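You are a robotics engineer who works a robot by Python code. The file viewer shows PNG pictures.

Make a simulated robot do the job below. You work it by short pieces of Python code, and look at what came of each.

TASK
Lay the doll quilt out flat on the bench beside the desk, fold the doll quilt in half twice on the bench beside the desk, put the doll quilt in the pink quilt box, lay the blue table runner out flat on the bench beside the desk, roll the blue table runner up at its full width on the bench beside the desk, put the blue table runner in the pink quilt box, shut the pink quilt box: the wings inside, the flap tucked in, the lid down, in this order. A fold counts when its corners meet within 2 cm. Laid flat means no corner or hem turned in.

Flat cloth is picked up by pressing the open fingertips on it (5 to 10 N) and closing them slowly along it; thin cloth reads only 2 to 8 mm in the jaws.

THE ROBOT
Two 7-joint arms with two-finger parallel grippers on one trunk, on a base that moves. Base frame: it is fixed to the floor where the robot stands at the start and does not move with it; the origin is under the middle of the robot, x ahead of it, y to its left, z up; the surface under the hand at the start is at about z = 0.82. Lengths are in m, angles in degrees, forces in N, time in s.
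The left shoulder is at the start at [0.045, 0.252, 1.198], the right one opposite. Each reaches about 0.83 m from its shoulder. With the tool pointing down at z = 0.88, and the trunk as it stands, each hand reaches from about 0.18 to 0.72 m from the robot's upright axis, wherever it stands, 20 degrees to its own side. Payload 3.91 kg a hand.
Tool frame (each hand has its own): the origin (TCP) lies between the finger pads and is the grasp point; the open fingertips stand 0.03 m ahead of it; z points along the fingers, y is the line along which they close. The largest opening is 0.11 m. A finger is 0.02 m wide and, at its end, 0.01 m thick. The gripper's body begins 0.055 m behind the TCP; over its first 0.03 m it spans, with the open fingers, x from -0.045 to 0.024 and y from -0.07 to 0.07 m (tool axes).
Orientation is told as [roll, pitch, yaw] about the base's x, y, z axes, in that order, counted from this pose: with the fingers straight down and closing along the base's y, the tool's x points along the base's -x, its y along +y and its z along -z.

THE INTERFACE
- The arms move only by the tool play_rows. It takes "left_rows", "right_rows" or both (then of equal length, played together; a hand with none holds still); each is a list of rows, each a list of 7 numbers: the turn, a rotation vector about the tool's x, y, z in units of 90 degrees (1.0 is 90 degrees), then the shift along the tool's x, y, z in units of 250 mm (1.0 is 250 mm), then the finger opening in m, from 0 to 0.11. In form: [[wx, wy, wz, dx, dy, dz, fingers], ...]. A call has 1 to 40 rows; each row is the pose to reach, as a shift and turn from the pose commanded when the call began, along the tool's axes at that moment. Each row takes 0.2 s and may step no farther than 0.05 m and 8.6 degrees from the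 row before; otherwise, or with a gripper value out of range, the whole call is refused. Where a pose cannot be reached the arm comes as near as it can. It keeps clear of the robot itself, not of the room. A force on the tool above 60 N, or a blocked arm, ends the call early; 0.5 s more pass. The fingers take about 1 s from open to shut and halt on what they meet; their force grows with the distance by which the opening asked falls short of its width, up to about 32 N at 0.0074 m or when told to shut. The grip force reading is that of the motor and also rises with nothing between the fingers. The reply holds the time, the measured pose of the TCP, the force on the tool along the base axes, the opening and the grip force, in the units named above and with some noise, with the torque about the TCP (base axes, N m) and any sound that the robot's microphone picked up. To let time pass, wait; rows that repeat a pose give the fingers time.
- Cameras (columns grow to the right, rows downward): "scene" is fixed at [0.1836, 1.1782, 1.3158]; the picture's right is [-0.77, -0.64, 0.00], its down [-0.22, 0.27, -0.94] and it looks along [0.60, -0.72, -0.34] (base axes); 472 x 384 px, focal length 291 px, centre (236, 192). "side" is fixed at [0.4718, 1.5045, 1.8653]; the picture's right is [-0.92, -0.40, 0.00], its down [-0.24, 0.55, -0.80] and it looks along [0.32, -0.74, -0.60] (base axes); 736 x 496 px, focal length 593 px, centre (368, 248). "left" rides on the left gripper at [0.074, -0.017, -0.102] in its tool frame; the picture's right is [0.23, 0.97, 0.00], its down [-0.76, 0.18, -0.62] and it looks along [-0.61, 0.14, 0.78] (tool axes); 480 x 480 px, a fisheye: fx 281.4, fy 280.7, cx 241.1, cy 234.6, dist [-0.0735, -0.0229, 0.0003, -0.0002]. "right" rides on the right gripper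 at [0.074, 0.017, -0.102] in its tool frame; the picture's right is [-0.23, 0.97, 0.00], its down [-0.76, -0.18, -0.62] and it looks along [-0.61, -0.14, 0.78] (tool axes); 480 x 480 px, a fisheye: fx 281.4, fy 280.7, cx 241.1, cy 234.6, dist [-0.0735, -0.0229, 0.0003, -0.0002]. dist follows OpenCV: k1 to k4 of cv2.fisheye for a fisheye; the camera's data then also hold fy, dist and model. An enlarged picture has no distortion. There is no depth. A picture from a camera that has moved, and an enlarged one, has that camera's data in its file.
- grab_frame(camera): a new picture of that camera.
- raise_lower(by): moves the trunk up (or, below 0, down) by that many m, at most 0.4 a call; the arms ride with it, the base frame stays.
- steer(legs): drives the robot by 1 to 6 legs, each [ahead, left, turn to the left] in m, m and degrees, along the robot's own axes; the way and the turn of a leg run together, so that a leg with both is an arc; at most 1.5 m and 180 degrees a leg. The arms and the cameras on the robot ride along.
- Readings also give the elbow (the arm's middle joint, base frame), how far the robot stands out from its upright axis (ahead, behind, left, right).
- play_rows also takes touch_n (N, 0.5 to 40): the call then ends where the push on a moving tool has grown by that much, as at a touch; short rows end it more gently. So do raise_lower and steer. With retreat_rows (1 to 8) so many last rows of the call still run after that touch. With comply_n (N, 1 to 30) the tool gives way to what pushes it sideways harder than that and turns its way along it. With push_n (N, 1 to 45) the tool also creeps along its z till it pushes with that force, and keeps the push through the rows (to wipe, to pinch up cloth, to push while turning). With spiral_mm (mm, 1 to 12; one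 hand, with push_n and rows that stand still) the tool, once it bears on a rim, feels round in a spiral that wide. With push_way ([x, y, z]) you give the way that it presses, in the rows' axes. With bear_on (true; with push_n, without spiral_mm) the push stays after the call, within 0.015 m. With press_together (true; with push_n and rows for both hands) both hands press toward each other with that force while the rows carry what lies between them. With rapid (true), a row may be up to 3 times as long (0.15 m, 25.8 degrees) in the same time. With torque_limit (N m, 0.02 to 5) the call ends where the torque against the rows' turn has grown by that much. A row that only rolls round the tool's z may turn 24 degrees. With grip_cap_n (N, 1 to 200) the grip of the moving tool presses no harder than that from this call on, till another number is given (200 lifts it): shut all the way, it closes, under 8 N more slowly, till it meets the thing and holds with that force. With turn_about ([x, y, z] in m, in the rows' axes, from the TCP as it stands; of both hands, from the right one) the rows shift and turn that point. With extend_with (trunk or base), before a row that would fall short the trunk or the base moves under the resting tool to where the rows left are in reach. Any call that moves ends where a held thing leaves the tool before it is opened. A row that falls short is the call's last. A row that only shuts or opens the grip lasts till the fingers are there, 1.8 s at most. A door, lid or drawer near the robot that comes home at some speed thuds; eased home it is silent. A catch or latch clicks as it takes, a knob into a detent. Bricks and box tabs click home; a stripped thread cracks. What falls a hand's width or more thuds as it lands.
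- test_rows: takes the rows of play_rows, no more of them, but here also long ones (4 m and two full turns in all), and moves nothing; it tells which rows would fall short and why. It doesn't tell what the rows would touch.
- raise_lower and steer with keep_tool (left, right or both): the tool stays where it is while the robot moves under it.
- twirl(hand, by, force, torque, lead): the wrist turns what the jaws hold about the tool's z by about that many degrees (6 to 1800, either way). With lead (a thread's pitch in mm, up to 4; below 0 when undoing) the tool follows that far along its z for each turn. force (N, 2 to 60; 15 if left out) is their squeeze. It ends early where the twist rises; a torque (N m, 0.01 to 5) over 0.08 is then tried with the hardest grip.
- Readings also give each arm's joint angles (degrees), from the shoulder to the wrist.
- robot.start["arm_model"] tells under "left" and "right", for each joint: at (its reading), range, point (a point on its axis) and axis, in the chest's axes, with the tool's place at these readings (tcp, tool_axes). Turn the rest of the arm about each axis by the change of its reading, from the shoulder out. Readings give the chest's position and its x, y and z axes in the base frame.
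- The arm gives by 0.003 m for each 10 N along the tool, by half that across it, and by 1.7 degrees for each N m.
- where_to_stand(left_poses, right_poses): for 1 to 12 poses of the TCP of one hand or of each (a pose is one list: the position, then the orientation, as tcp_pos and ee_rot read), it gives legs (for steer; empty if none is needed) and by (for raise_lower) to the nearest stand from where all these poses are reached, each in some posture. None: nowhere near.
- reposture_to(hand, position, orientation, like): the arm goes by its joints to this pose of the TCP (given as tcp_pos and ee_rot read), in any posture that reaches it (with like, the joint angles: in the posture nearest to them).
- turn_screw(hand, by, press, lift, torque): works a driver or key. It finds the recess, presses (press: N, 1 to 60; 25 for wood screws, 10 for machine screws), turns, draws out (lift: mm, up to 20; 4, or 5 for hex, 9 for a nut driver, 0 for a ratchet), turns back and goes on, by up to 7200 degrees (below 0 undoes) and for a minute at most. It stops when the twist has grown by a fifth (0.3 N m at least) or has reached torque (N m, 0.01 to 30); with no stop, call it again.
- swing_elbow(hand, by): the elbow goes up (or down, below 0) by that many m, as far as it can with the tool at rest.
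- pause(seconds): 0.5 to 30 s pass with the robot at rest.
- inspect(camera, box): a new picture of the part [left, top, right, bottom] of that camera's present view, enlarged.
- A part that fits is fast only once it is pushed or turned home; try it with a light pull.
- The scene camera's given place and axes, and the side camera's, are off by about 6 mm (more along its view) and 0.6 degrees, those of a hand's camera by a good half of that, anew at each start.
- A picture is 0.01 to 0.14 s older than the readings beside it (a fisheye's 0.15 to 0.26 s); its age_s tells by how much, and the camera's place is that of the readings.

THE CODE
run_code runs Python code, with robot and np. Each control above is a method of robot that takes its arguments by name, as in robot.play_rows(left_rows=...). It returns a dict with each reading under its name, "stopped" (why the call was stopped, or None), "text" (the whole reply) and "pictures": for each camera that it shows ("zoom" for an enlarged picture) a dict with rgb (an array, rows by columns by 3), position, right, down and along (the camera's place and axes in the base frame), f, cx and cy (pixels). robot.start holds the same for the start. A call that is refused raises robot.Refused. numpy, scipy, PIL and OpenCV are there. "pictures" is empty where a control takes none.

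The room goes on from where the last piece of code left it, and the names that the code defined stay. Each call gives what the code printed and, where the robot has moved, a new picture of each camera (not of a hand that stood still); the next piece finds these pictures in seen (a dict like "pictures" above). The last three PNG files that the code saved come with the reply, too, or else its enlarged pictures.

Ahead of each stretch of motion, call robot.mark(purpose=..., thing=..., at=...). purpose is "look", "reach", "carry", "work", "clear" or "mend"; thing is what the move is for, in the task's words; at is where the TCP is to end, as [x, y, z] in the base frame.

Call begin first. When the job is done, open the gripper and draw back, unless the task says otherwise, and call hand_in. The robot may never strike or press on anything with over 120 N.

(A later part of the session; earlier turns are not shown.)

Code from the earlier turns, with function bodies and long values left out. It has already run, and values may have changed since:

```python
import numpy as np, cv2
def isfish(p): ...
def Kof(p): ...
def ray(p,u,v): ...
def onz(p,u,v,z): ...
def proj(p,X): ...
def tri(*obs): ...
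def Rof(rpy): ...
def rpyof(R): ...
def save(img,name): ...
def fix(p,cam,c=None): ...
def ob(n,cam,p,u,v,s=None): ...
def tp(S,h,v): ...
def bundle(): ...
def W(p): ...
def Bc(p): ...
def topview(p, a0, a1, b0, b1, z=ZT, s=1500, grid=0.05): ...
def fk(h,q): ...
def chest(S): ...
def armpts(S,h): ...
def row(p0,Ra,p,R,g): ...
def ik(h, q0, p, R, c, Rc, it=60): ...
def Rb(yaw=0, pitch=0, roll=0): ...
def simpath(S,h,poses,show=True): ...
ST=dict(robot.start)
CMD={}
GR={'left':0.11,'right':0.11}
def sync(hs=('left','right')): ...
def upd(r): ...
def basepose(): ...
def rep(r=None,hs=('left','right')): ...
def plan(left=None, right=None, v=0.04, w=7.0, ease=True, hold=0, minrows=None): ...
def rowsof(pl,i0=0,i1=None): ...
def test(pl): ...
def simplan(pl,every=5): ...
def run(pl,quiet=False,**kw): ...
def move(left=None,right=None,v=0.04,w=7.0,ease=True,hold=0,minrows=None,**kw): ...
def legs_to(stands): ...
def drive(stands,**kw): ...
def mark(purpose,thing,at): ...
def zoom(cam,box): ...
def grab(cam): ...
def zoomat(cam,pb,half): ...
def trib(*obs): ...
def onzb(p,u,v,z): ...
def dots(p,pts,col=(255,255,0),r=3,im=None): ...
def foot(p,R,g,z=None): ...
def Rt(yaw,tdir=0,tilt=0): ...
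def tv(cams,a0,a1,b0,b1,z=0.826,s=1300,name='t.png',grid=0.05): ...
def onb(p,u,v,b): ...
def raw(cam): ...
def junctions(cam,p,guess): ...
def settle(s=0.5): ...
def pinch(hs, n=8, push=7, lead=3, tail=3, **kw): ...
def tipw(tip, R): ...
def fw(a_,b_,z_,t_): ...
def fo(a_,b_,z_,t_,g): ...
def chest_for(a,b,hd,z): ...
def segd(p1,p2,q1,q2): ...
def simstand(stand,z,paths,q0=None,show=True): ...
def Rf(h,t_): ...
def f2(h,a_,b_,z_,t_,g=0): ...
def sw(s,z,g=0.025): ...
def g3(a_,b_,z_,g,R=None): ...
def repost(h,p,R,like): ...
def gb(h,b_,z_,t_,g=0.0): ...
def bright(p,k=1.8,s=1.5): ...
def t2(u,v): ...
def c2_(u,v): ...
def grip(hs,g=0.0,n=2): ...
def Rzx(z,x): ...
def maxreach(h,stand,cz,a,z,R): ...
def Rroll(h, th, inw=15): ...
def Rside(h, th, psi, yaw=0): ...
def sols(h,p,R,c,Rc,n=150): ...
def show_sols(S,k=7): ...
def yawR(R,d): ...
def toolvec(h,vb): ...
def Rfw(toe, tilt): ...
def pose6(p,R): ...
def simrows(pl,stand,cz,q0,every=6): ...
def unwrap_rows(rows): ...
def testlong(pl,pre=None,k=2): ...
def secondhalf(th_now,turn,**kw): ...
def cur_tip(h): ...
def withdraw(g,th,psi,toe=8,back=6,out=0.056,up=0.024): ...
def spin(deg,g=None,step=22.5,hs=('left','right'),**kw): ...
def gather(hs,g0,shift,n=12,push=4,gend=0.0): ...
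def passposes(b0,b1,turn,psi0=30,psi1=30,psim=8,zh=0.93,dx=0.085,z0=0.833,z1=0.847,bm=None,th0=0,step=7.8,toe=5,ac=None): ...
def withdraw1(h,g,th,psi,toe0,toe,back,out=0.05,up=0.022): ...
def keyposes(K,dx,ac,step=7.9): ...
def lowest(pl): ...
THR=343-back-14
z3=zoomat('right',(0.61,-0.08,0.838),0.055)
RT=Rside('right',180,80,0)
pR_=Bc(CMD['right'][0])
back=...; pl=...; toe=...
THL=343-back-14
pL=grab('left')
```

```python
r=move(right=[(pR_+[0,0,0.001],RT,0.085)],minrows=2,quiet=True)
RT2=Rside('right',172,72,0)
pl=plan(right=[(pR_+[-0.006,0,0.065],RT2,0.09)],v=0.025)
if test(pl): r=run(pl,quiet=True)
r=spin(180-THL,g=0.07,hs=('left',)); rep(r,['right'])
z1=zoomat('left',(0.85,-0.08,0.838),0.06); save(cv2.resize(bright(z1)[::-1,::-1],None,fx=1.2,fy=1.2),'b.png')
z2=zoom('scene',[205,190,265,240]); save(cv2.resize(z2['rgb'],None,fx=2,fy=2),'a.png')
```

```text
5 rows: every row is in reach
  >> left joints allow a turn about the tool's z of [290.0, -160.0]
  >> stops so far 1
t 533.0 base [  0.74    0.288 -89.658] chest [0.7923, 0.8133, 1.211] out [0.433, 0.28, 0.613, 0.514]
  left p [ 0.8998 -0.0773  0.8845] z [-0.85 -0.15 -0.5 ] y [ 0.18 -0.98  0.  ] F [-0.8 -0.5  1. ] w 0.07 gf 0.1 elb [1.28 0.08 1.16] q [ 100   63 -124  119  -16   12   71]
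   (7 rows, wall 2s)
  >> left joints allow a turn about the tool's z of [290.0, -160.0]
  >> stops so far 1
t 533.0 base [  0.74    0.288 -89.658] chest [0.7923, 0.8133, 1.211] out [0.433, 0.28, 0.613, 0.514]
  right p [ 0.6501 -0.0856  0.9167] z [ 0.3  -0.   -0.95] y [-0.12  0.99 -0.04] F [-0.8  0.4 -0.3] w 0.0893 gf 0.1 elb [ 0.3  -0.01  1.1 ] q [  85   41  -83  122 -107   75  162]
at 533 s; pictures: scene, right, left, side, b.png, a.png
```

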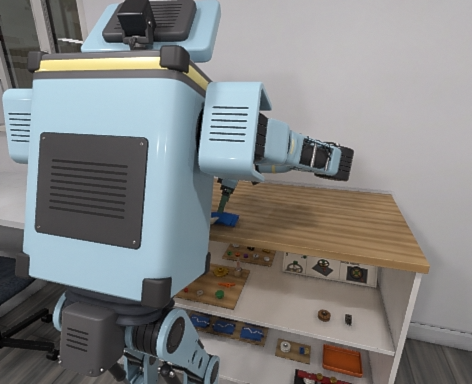

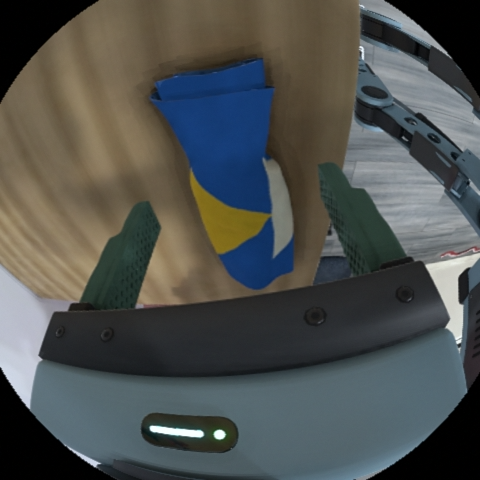

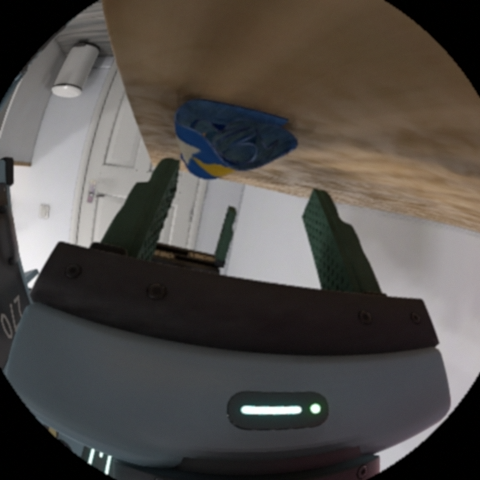

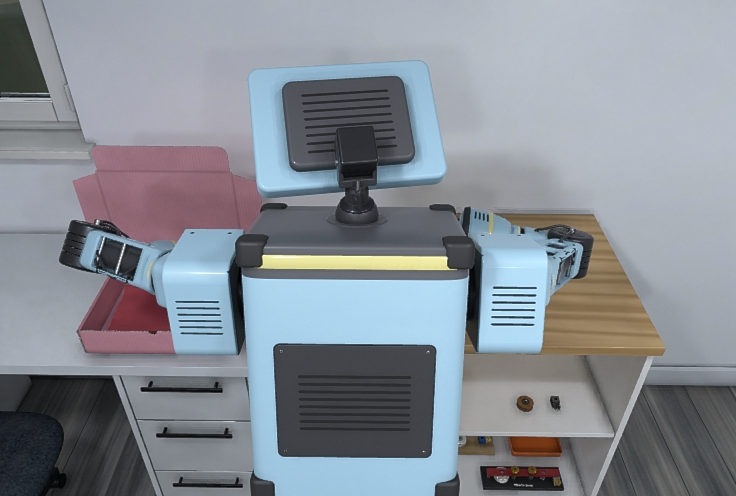

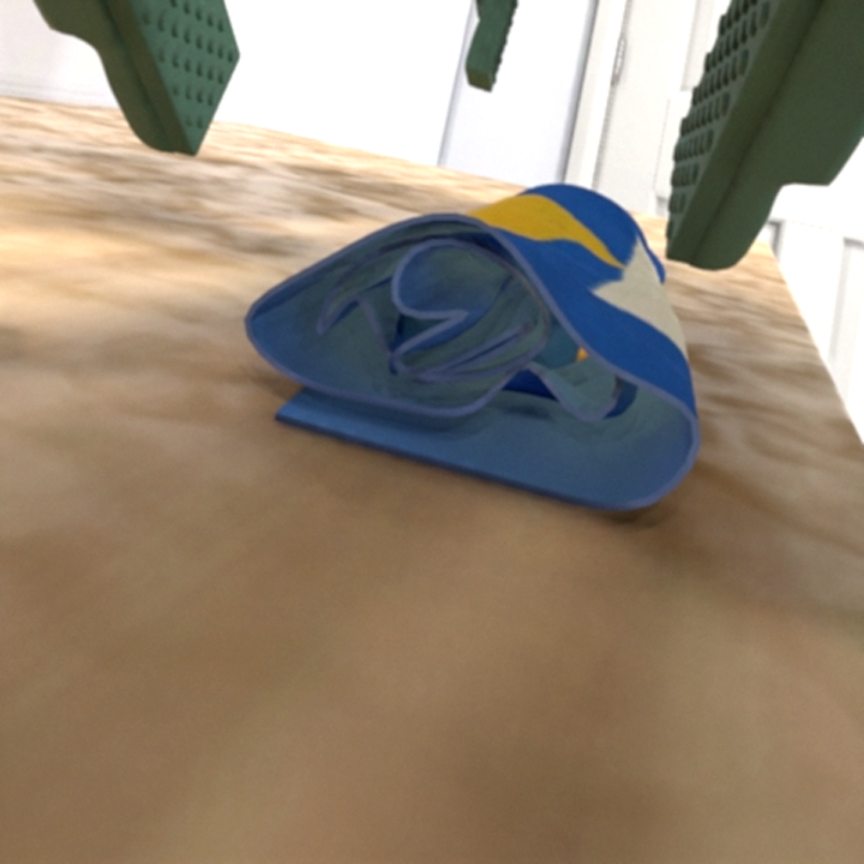

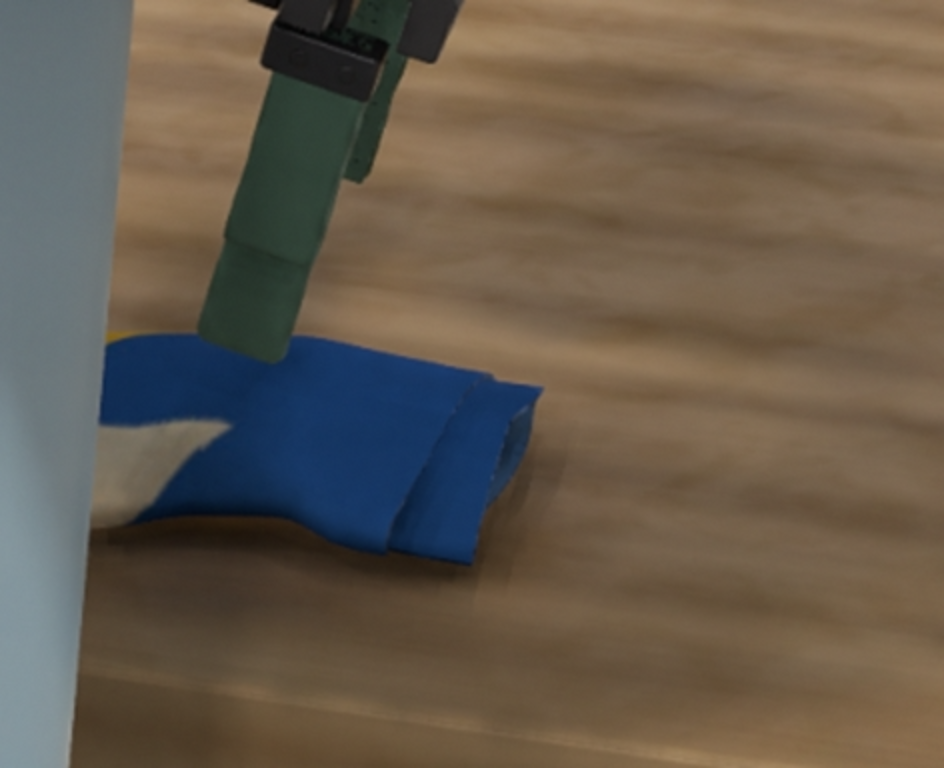

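```python
RT=Rside('right',180,78,0); LT=Rside('left',180,78,0)
res=simstand((1.265,0.305,-90),1.211,{'right':[(tipw((1.195,-0.07,0.90),RT),RT),(tipw((1.195,-0.185,0.779),RT),RT)]})
mark('reach','blue table runner (roll)',tipw((0.80,-0.08,0.826),LT))
pl=plan(left=[(tipw((0.85,-0.08,0.885),Rside('left',180,55,5)),Rside('left',180,55,5),0.098),(tipw((0.805,-0.08,0.878),LT),LT,0.098)],
        right=[(tipw((0.66,-0.085,0.885),RT),RT,0.095),(tipw((0.662,-0.085,0.878),RT),RT,0.095)],v=0.025)
if test(pl):
    simplan(pl,8); r=run(pl)
    tv(['left','right'],0.55,0.92,-0.2,0.02,z=0.838,s=1700,name='a.png')
```

```text
right [ 1.189 -0.07   0.929] q [  80   34  -75  120 -109   88  171] err 0.000 0.0 elb [0.85 0.   1.07] wr [ 1.15 -0.07  1.12]
  right [ 1.189 -0.185  0.808] q [  76   24  -78   84 -113   74  147] err 0.000 0.0 elb [ 0.9  -0.    1.04] wr [ 1.15 -0.19  0.99]
10 rows: every row is in reach
 sim left 7 [ 0.83  -0.08   0.909] q [  83   40  -83  123 -110   74  172] err 0.000 0.0 elb [ 1.19 -0.    1.09]
 sim left 9 [ 0.811 -0.08   0.907] q [  77   32  -75  120 -114   88  172] err 0.000 0.0 elb [ 1.15 -0.01  1.05]
 sim right 7 [ 0.655 -0.085  0.909] q [  83   37  -82  121 -110   82  172] err 0.000 0.0 elb [ 0.32 -0.01  1.08]
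 sim right 9 [ 0.656 -0.085  0.907] q [  83   37  -82  121 -110   82  172] err 0.000 0.0 elb [ 0.32 -0.01  1.08]
  >> left joints allow a turn about the tool's z of [350.0, -10.0]
  >> right joints allow a turn about the tool's z of [0.0, -350.0]
  >> stops so far 1
t 538.6 base [  0.74    0.288 -89.658] chest [0.7923, 0.8133, 1.2108] out [0.436, 0.28, 0.471, 0.492]
  left p [ 0.8122 -0.0799  0.9049] z [-0.2   0.   -0.98] y [ 0.01 -1.   -0.01] F [-0.1  0.6 -0.4] w 0.0972 gf 0.2 elb [ 1.15 -0.01  1.04] q [  74   32  -73  120 -115   90  171]
  right p [ 0.6548 -0.087   0.9043] z [ 0.2  -0.   -0.98] y [ 0.  1. -0.] F [ 0.9  0.1 -0.1] w 0.0952 gf 0.2 elb [ 0.31 -0.02  1.09] q [  85   37  -85  120 -109   80  172]
   (10 rows, wall 6s)
at 539 s; pictures: scene, right, left, side, a.png
```

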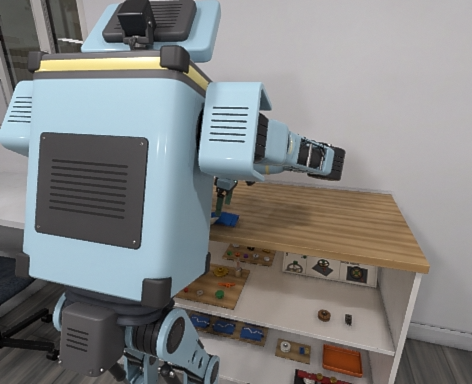

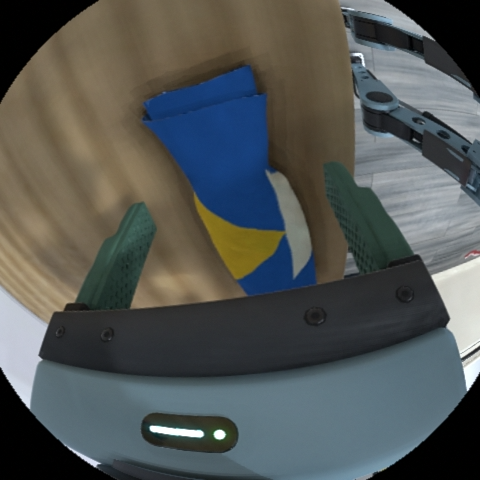

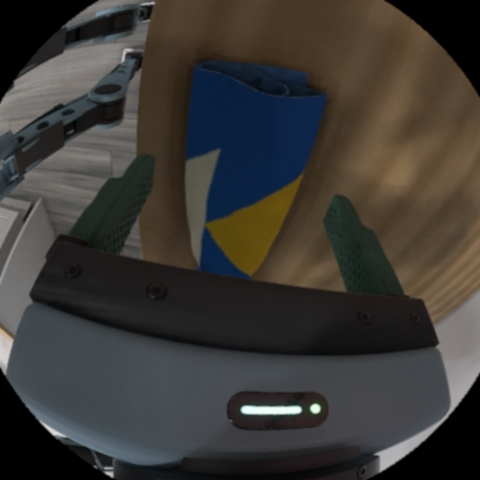

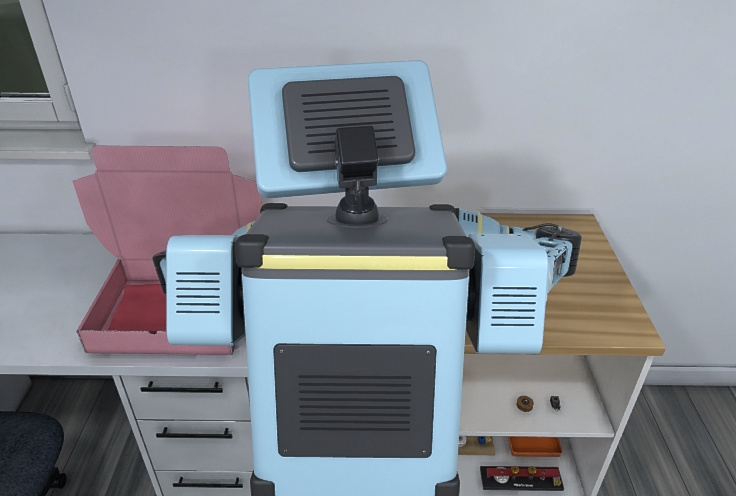

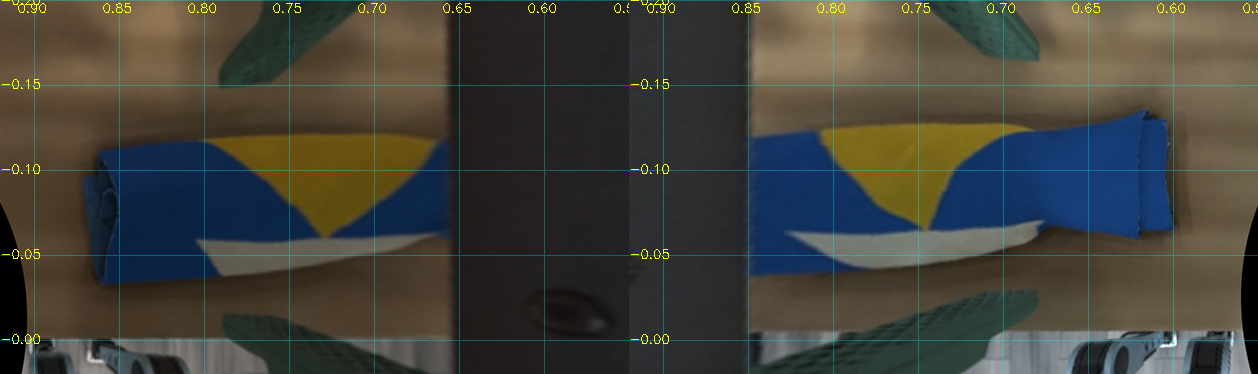

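```python
import inspect as _i
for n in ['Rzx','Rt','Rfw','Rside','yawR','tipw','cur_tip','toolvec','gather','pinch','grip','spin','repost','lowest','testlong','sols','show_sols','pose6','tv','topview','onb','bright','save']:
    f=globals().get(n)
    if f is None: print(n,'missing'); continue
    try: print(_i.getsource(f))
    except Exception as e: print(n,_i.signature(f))
rep()
P={c:grab(c) for c in ('left','right','side','scene')}
from PIL import Image
Image.fromarray(np.hstack([P['left']['rgb'],P['right']['rgb']])).save('a.png')
Image.fromarray(P['side']['rgb']).save('b.png')
Image.fromarray(P['scene']['rgb']).save('c.png')
```

```text
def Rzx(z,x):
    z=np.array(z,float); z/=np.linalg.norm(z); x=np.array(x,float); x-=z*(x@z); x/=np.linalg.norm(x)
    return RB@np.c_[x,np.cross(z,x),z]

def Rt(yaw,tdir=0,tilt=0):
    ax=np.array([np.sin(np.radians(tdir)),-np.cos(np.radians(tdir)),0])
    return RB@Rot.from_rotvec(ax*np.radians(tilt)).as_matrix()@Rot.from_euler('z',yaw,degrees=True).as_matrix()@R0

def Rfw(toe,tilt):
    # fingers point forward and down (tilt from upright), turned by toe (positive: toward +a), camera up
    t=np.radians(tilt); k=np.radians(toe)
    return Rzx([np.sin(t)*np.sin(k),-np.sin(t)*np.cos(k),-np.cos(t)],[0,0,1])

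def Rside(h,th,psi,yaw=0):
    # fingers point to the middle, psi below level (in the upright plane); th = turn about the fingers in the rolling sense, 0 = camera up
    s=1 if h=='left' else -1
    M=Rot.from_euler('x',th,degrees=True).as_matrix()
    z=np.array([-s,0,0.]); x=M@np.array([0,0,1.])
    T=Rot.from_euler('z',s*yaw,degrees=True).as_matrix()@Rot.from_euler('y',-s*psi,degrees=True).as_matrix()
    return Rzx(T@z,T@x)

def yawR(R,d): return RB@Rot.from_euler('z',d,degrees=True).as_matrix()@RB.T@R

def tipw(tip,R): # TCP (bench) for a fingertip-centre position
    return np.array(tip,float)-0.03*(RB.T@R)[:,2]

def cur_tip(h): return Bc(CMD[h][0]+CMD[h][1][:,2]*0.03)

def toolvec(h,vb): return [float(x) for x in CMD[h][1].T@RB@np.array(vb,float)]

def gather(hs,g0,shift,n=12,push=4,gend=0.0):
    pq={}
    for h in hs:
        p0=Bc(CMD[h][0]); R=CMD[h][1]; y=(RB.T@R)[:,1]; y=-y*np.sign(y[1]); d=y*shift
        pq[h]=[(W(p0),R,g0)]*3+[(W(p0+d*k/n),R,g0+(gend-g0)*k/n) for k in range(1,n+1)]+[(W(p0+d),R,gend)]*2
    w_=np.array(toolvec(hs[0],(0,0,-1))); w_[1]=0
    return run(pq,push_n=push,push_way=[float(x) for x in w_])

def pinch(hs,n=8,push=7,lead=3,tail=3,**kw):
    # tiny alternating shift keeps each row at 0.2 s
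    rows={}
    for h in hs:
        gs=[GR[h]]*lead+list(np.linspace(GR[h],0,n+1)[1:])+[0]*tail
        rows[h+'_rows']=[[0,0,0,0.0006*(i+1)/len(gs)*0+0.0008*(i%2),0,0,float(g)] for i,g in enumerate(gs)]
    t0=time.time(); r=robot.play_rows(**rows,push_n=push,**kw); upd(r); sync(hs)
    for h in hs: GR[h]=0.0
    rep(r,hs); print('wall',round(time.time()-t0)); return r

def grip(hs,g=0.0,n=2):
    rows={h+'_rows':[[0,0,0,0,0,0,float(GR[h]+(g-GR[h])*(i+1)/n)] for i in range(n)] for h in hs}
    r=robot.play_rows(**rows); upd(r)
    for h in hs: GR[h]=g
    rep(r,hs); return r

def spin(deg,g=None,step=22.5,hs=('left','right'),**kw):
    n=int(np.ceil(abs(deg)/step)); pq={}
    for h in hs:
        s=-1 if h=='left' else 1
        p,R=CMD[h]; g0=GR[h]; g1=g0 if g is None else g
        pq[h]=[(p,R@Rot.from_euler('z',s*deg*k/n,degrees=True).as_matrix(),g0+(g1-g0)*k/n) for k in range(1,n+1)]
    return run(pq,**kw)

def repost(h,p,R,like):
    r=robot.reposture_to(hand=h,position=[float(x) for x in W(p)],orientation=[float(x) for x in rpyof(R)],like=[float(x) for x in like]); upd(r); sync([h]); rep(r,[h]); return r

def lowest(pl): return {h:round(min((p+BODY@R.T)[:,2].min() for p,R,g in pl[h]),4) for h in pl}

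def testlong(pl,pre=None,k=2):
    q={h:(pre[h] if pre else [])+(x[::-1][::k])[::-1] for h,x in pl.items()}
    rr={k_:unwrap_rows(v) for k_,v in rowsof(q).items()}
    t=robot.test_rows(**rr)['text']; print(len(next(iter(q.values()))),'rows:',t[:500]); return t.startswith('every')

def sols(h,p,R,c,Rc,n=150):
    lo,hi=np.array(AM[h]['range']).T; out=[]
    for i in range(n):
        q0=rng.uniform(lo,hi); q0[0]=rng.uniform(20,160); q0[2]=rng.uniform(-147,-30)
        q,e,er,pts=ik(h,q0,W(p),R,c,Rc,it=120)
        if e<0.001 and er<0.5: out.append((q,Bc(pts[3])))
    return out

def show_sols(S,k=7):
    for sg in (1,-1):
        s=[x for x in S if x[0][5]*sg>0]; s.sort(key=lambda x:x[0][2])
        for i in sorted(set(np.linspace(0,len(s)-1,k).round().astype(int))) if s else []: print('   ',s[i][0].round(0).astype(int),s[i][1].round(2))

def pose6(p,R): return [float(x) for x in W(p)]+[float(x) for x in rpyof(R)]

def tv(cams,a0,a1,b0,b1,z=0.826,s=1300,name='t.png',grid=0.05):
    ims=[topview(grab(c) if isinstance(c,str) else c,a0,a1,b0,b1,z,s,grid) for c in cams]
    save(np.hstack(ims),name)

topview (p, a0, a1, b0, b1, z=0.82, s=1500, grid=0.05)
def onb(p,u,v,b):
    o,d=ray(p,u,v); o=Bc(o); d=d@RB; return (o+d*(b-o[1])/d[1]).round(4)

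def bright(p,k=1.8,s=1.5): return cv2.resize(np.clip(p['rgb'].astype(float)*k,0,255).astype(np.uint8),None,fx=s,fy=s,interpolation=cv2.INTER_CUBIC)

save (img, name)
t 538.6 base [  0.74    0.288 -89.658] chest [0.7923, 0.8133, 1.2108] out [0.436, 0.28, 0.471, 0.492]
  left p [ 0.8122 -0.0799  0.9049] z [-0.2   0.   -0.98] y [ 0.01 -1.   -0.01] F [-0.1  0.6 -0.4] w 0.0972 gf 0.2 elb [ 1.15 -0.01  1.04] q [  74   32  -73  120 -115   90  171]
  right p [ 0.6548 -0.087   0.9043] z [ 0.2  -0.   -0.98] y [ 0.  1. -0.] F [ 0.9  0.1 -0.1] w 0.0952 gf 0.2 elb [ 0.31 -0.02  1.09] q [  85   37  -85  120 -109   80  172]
at 539 s; pictures: a.png, b.png, c.png
```

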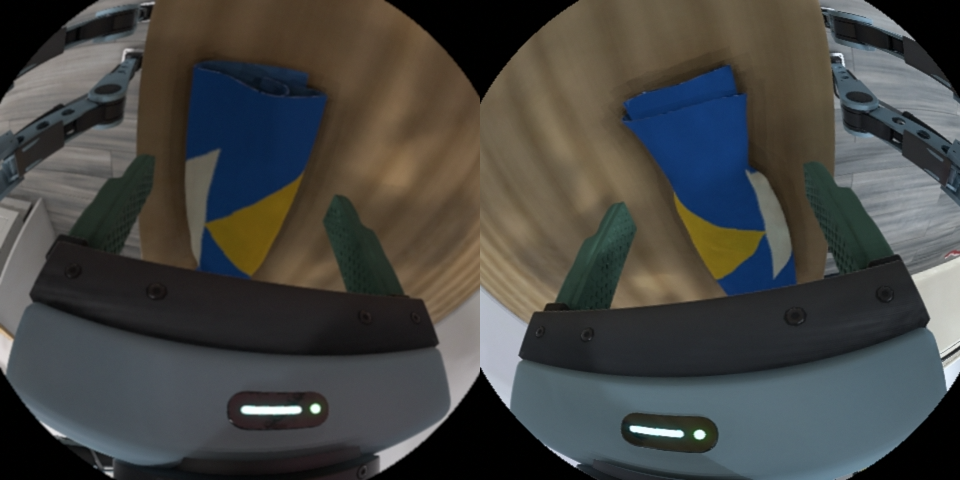

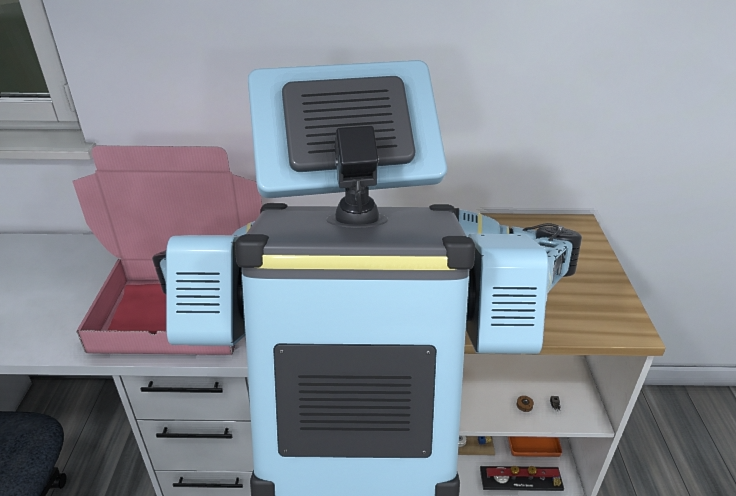

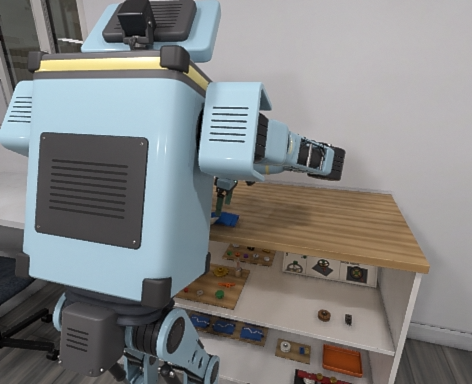

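```python
tv([P['left'],P['right']],0.58,0.90,-0.18,0.0,z=0.835,s=1600,name='t.png',grid=0.02)
LT=Rside('left',180,78,0); RT=Rside('right',180,78,0)
pl=plan(left=[(tipw((0.805,-0.078,0.826),LT),LT,0.108)],right=[(tipw((0.665,-0.086,0.826),RT),RT,0.108)],v=0.015)
test(pl); simplan(pl)
```

```text
6 rows: every row is in reach
 sim left 4 [ 0.811 -0.078  0.86 ] q [  70   32  -76  117 -120   85  169] err 0.000 0.0 elb [1.15 0.01 1.02]
 sim left 5 [ 0.811 -0.078  0.855] q [  70   32  -76  116 -120   85  168] err 0.000 0.0 elb [1.15 0.01 1.02]
 sim right 4 [ 0.659 -0.086  0.86 ] q [  80   36  -86  117 -115   77  170] err 0.000 0.0 elb [ 0.32 -0.01  1.07]
 sim right 5 [ 0.659 -0.086  0.855] q [  79   36  -86  116 -115   77  170] err 0.000 0.0 elb [ 0.32 -0.01  1.06]
at 539 s; pictures: scene, side, t.png
```

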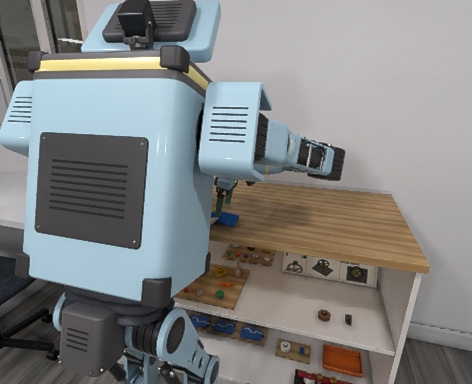

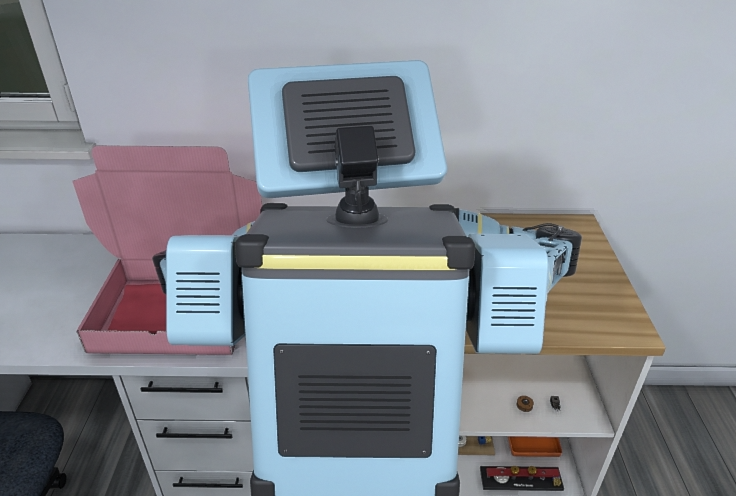

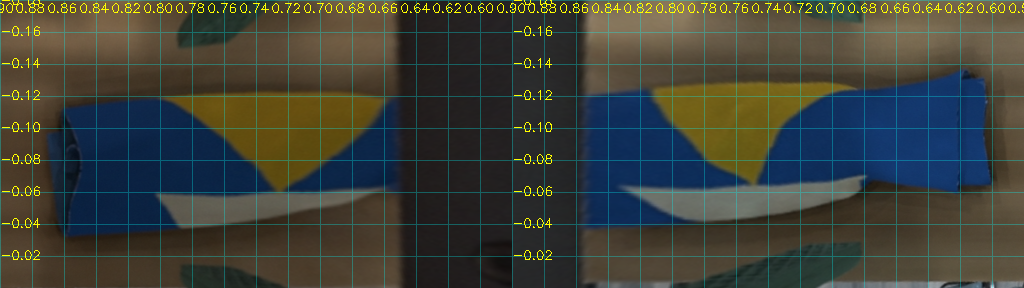

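```python
tl=np.array((0.805,-0.078,0.825)); tr=np.array((0.665,-0.091,0.825))
mark('reach','blue table runner',tipw(tl,LT))
pl=plan(left=[(tipw(tl+[0,0,0.025],LT),LT,0.108),(tipw(tl,LT),LT,0.106)],right=[(tipw(tr+[0,0,0.025],RT),RT,0.108),(tipw(tr,RT),RT,0.106)],v=0.018)
r=run(pl,quiet=True)
if not r['stopped']:
    rep(r)
    pl=plan(left=[(tipw(tl+[0,-0.003,0],LT),LT,0.016)],right=[(tipw(tr+[0,0.003,0],RT),RT,0.016)],minrows=8,ease=False,hold=1)
    r=run(pl)
```

```text
>> left joints allow a turn about the tool's z of [360.0, -30.0]
  >> right joints allow a turn about the tool's z of [30.0, -350.0]
  >> stops so far 1
t 540.1 base [  0.74    0.288 -89.658] chest [0.7922, 0.8136, 1.2115] out [0.448, 0.28, 0.471, 0.481]
  left p [ 0.8129 -0.0777  0.853 ] z [-0.2   0.   -0.98] y [ 0.01 -1.   -0.01] F [-0.2  1.5 -0.3] w 0.1073 gf 0.2 elb [1.15 0.01 1.03] q [  70   32  -77  116 -120   84  169]
  right p [ 0.6583 -0.0933  0.8506] z [ 0.2   0.   -0.98] y [0. 1. 0.] F [-0.6  0.2 -0.4] w 0.1068 gf 0.0 elb [ 0.32 -0.01  1.07] q [  80   35  -87  114 -115   76  169]
  >> left joints allow a turn about the tool's z of [360.0, -30.0]
  >> right joints allow a turn about the tool's z of [30.0, -360.0]
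  >> stops so far 1
t 543.5 base [  0.74    0.288 -89.658] chest [0.7922, 0.8138, 1.2115] out [0.432, 0.28, 0.471, 0.482]
  left p [ 0.8119 -0.0795  0.8516] z [-0.2  -0.   -0.98] y [ 0.01 -1.    0.  ] F [ 0.4 -0.2  2. ] w 0.0166 gf 4.7 elb [1.15 0.01 1.03] q [  70   32  -77  115 -120   84  168]
  right p [ 0.6576 -0.0886  0.851 ] z [ 0.2   0.   -0.98] y [0. 1. 0.] F [ 1.2 -0.2  1.6] w 0.016 gf 3.4 elb [ 0.32 -0.01  1.07] q [  80   35  -88  115 -115   76  170]
   (9 rows, wall 29s)
at 544 s; pictures: scene, right, left, side
```

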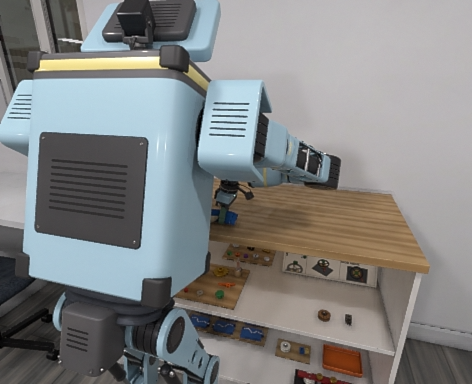

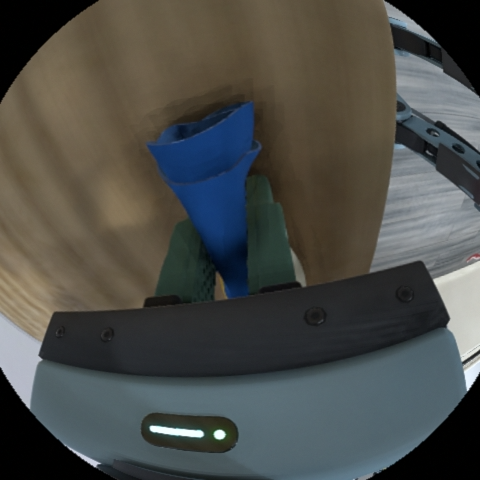

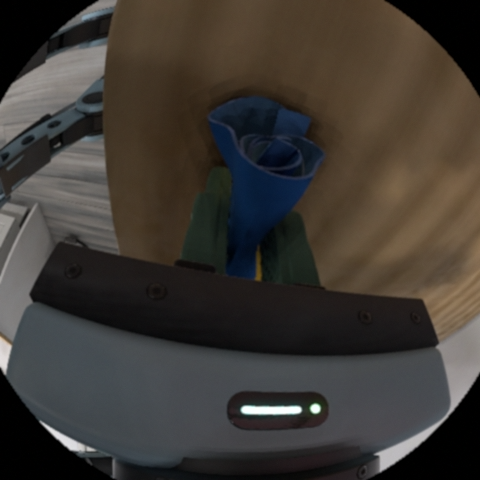

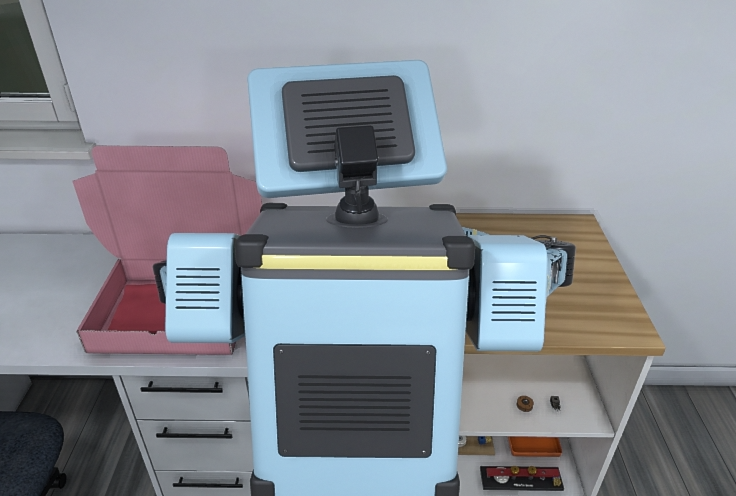

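```python
tl2=np.array((0.805,-0.13,0.915)); tr2=np.array((0.665,-0.13,0.915))
mark('carry','blue table runner',tipw((1.335,-0.185,0.779),LT))
pl=plan(left=[(tipw((0.805,-0.081,0.828),LT),LT,0.0125),(tipw((0.805,-0.09,0.87),LT),LT,0.0125),(tipw(tl2,LT),LT,0.0125)],right=[(tipw((0.665,-0.088,0.828),RT),RT,0.0125),(tipw((0.665,-0.092,0.87),RT),RT,0.0125),(tipw(tr2,RT),RT,0.0125)],v=0.02,minrows=[2,2,2])
if test(pl): r=run(pl)
```

```text
10 rows: every row is in reach
STOPPED: stopped in row 6 (left hand): the held thing left the tool; the commanded pose is now the measured one
  >> left joints allow a turn about the tool's z of [350.0, -20.0]
  >> right joints allow a turn about the tool's z of [0.0, -350.0]
  >> stops so far 1
  >> stopped in row 6 (left hand) the held thing left the tool; the commanded pose is now the measured one
t 545.3 base [  0.74    0.288 -89.658] chest [0.7924, 0.8132, 1.2106] out [0.434, 0.28, 0.472, 0.485]
  left p [ 0.8132 -0.0851  0.8758] z [-0.21 -0.   -0.98] y [ 0. -1.  0.] F [-0.7  0.5  0.4] w 0.0134 gf 2.1 elb [ 1.15 -0.    1.03] q [  72   32  -75  117 -118   87  169]
  right p [ 0.6581 -0.0909  0.8753] z [ 0.2  -0.   -0.98] y [0. 1. 0.] F [ 0.2  0.2 -0.2] w 0.0139 gf 6.4 elb [ 0.32 -0.01  1.08] q [  82   36  -86  117 -112   78  171]
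   (10 rows, wall 23s)
at 545 s; pictures: scene, right, left, side
```

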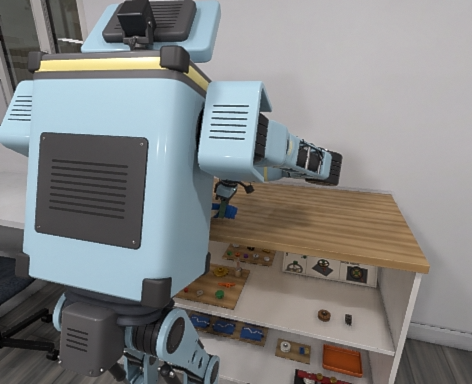

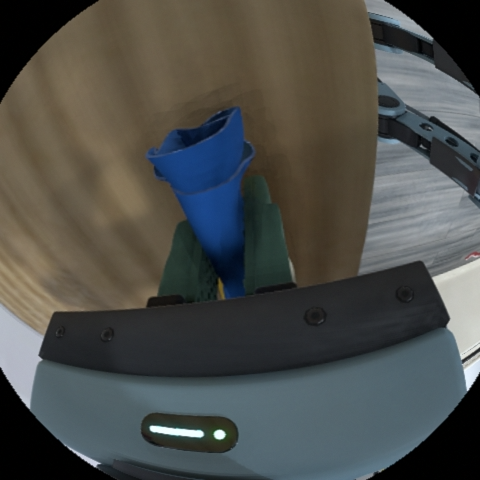

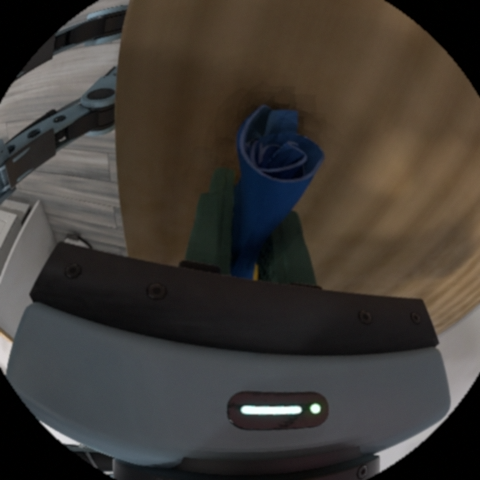

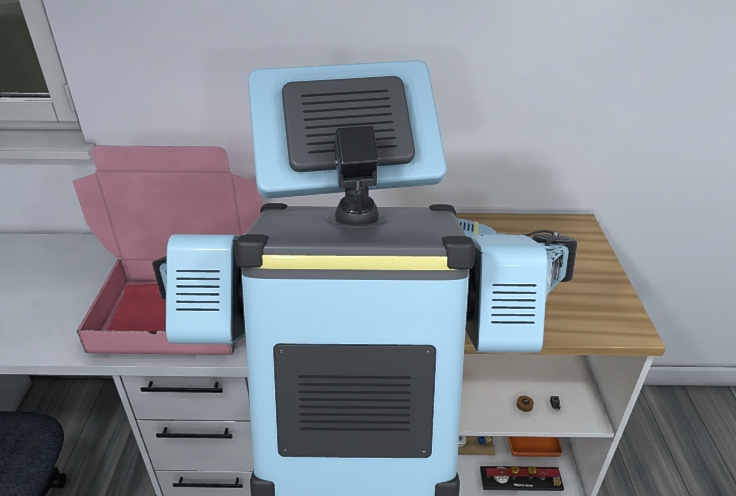

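```python
GR['left']=GR['right']=0.0125
cl=cur_tip('left'); cr=cur_tip('right')
pq={h:[(CMD[h][0]+np.array([0,0,0.001*k]),CMD[h][1],0.006) for k in (1,2,3)] for h in ('left','right')}
r=run(pq)
if not r['stopped'] and min(ST['left_finger_force'],ST['right_finger_force'])>3:
    pl=plan(left=[(tipw(tl2,LT),LT,0.006)],right=[(tipw(tr2,RT),RT,0.006)],v=0.02)
    if test(pl): r=run(pl)
```

```text
>> left joints allow a turn about the tool's z of [350.0, -20.0]
  >> right joints allow a turn about the tool's z of [0.0, -350.0]
  >> stops so far 1
t 546.3 base [  0.74    0.288 -89.658] chest [0.7924, 0.8132, 1.2106] out [0.434, 0.28, 0.472, 0.485]
  left p [ 0.8121 -0.0837  0.8778] z [-0.2  -0.   -0.98] y [ 0. -1.  0.] F [-1.5 -0.5  0.1] w 0.0093 gf 20.2 elb [1.15 0.   1.03] q [  72   32  -75  117 -118   87  169]
  right p [ 0.6588 -0.0913  0.8779] z [ 0.2  -0.   -0.98] y [-0.  1. -0.] F [ 0.2  0.1 -0.3] w 0.0118 gf 26.1 elb [ 0.32 -0.02  1.08] q [  83   36  -86  117 -112   78  171]
   (3 rows, wall 12s)
6 rows: every row is in reach
  >> left joints allow a turn about the tool's z of [340.0, -20.0]
  >> right joints allow a turn about the tool's z of [20.0, -340.0]
  >> stops so far 1
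t 548.0 base [  0.74    0.288 -89.658] chest [0.7923, 0.8132, 1.2106] out [0.473, 0.28, 0.46, 0.482]
  left p [ 0.8105 -0.1287  0.9442] z [-0.2  -0.   -0.98] y [ 0. -1.  0.] F [ 0.1 -0.  -0.4] w 0.0093 gf 21.2 elb [ 1.13 -0.02  1.07] q [  80   29  -69  112 -109   93  166]
  right p [ 0.6582 -0.1304  0.9427] z [ 0.2  -0.   -0.98] y [-0.  1. -0.] F [-0.9  0.7 -0.2] w 0.0118 gf 26.3 elb [ 0.33 -0.04  1.11] q [  89   34  -80  113 -103   83  167]
   (6 rows, wall 20s)
at 548 s; pictures: scene, right, left, side
```

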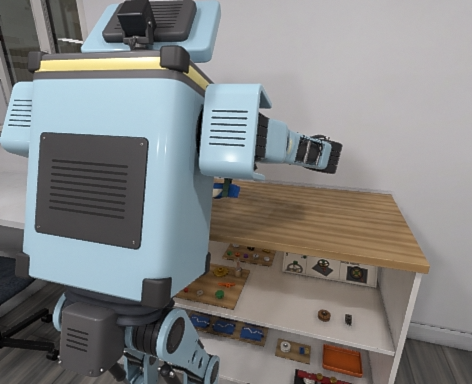

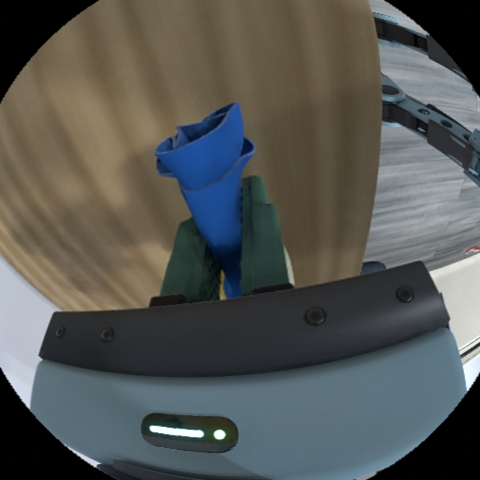

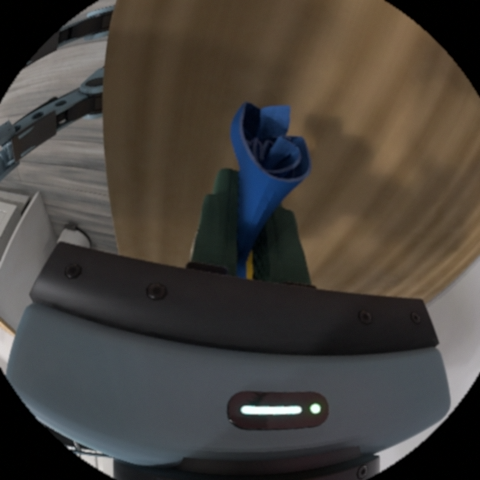

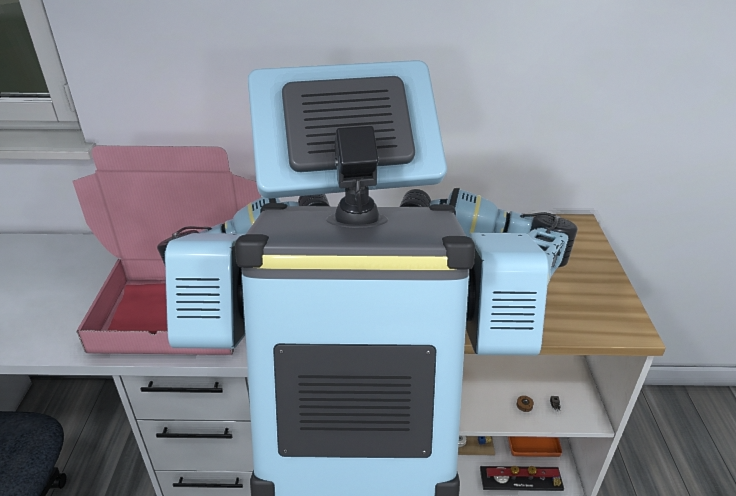

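```python
z=zoom('scene',[190,150,270,215]); save(bright(z,1.3,1.3),'a.png')
res=simstand((1.259,0.305,-90),1.211,{'left':[(tipw((1.325,-0.115,0.915),LT),LT),(tipw((1.325,-0.21,0.86),LT),LT),(tipw((1.325,-0.18,0.779),LT),LT)],'right':[(tipw((1.185,-0.115,0.915),RT),RT),(tipw((1.185,-0.21,0.86),RT),RT),(tipw((1.185,-0.18,0.779),RT),RT)]})
```

```text
left [ 1.331 -0.115  0.944] q [  80   30  -69  111 -108   92  164] err 0.000 0.0 elb [ 1.65 -0.    1.07] wr [ 1.37 -0.12  1.13]
  left [ 1.331 -0.21   0.889] q [  80   23  -70   85 -110   85  147] err 0.000 0.0 elb [ 1.61 -0.02  1.06] wr [ 1.37 -0.21  1.08]
  left [ 1.331 -0.18   0.808] q [  72   23  -74   85 -116   77  147] err 0.000 0.0 elb [1.62 0.   1.02] wr [ 1.37 -0.18  0.99]
  right [ 1.179 -0.115  0.944] q [  89   33  -80  112 -103   83  166] err 0.000 0.0 elb [ 0.85 -0.01  1.11] wr [ 1.14 -0.12  1.13]
  right [ 1.179 -0.21   0.889] q [  87   26  -81   86 -103   78  148] err 0.000 0.0 elb [ 0.89 -0.03  1.1 ] wr [ 1.14 -0.21  1.08]
  right [ 1.179 -0.18   0.808] q [  80   26  -85   86 -109   70  150] err 0.000 0.0 elb [ 0.89 -0.01  1.06] wr [ 1.14 -0.18  0.99]
  arm gaps [np.float64(0.152), np.float64(0.152), np.float64(0.152)]
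at 549 s; pictures: a.png
```

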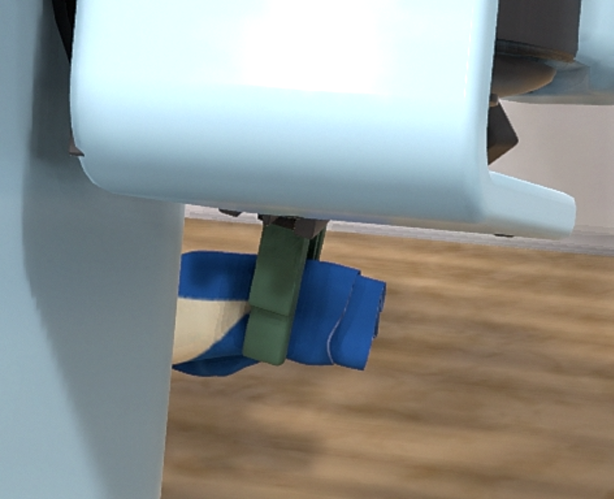

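```python
r=drive([(0.85,0.315,-90),(1.259,0.308,-90)])
```

```text
legs [[-0.0271, 0.1098, -0.34], [0.007, 0.409, 0.0]]
  >> stops so far 1
t 553.8 base [  1.266   0.309 -90.058] chest [1.2651, 1.0363, 1.2119] out [0.473, 0.28, 0.461, 0.481]
  left p [ 1.3306 -0.1115  0.9436] z [-0.21  0.   -0.98] y [ 0. -1. -0.] F [ 0.2 -0.2  0.5] w 0.0093 gf 20.1 elb [ 1.65 -0.01  1.07] q [  80   29  -69  112 -109   93  166]
  right p [ 1.1778 -0.1104  0.9436] z [ 0.2  -0.   -0.98] y [0.01 1.   0.  ] F [ 0.8  1.2 -0.1] w 0.0118 gf 26.3 elb [ 0.85 -0.01  1.11] q [  89   34  -80  113 -103   84  167]
   wall 56s
at 554 s; pictures: scene, right, left, side
```

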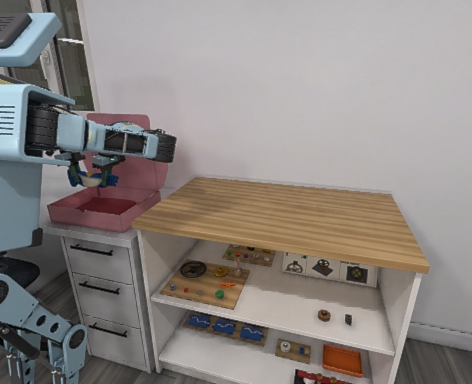

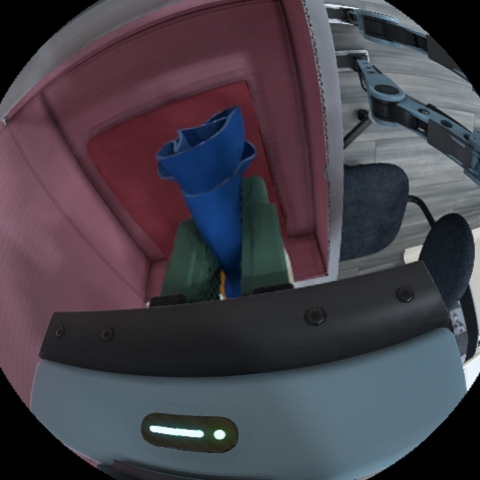

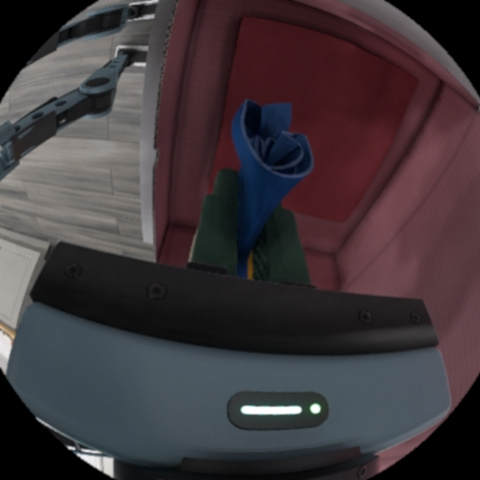

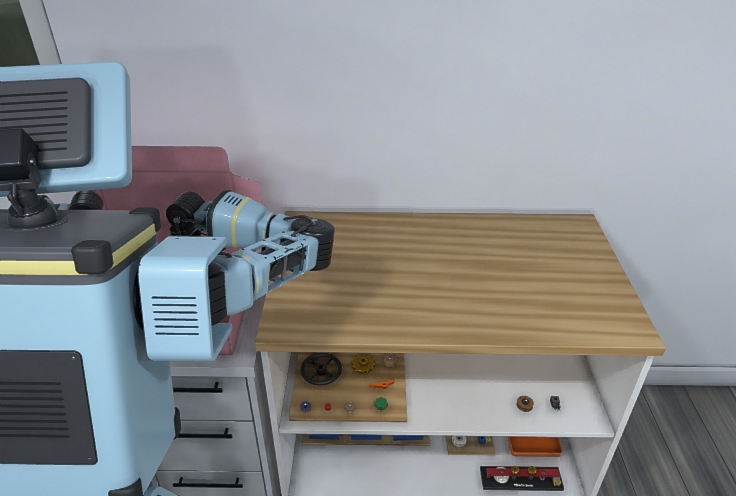

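```python
def lines(p,polys,col=(255,255,0),im=None,s=1.0,n=12):
    im=(p['rgb'].copy() if im is None else im)
    for pl_ in polys:
        pl_=np.array(pl_,float)
        X=np.vstack([np.linspace(pl_[i],pl_[i+1],n) for i in range(len(pl_)-1)])
        uv=proj(p,W(X))
        for i in range(len(uv)-1):
            if np.abs(uv[i:i+2]).max()<3000: cv2.line(im,tuple(np.round(((uv[i]+.5)*s-.5)*16).astype(int)),tuple(np.round(((uv[i+1]+.5)*s-.5)*16).astype(int)),col,1,cv2.LINE_AA,4)
    return im
def rect(a0,a1,b0,b1,z): return [(a0,b0,z),(a1,b0,z),(a1,b1,z),(a0,b1,z),(a0,b0,z)]
BOXM=[rect(1.070,1.448,-0.328,-0.033,0.823),rect(1.078,1.439,-0.324,-0.036,0.748)]
P={c:grab(c) for c in ('left','right')}
save(np.hstack([lines(P[c],BOXM,im=bright(P[c],1.5,1.7),s=1.7) for c in P]),'a.png')
z=zoom('scene',[35,105,180,235]); save(lines(z,BOXM[:1],im=bright(z,1.3,2),s=2),'b.png')
```

```text
at 554 s; pictures: a.png, b.png
```

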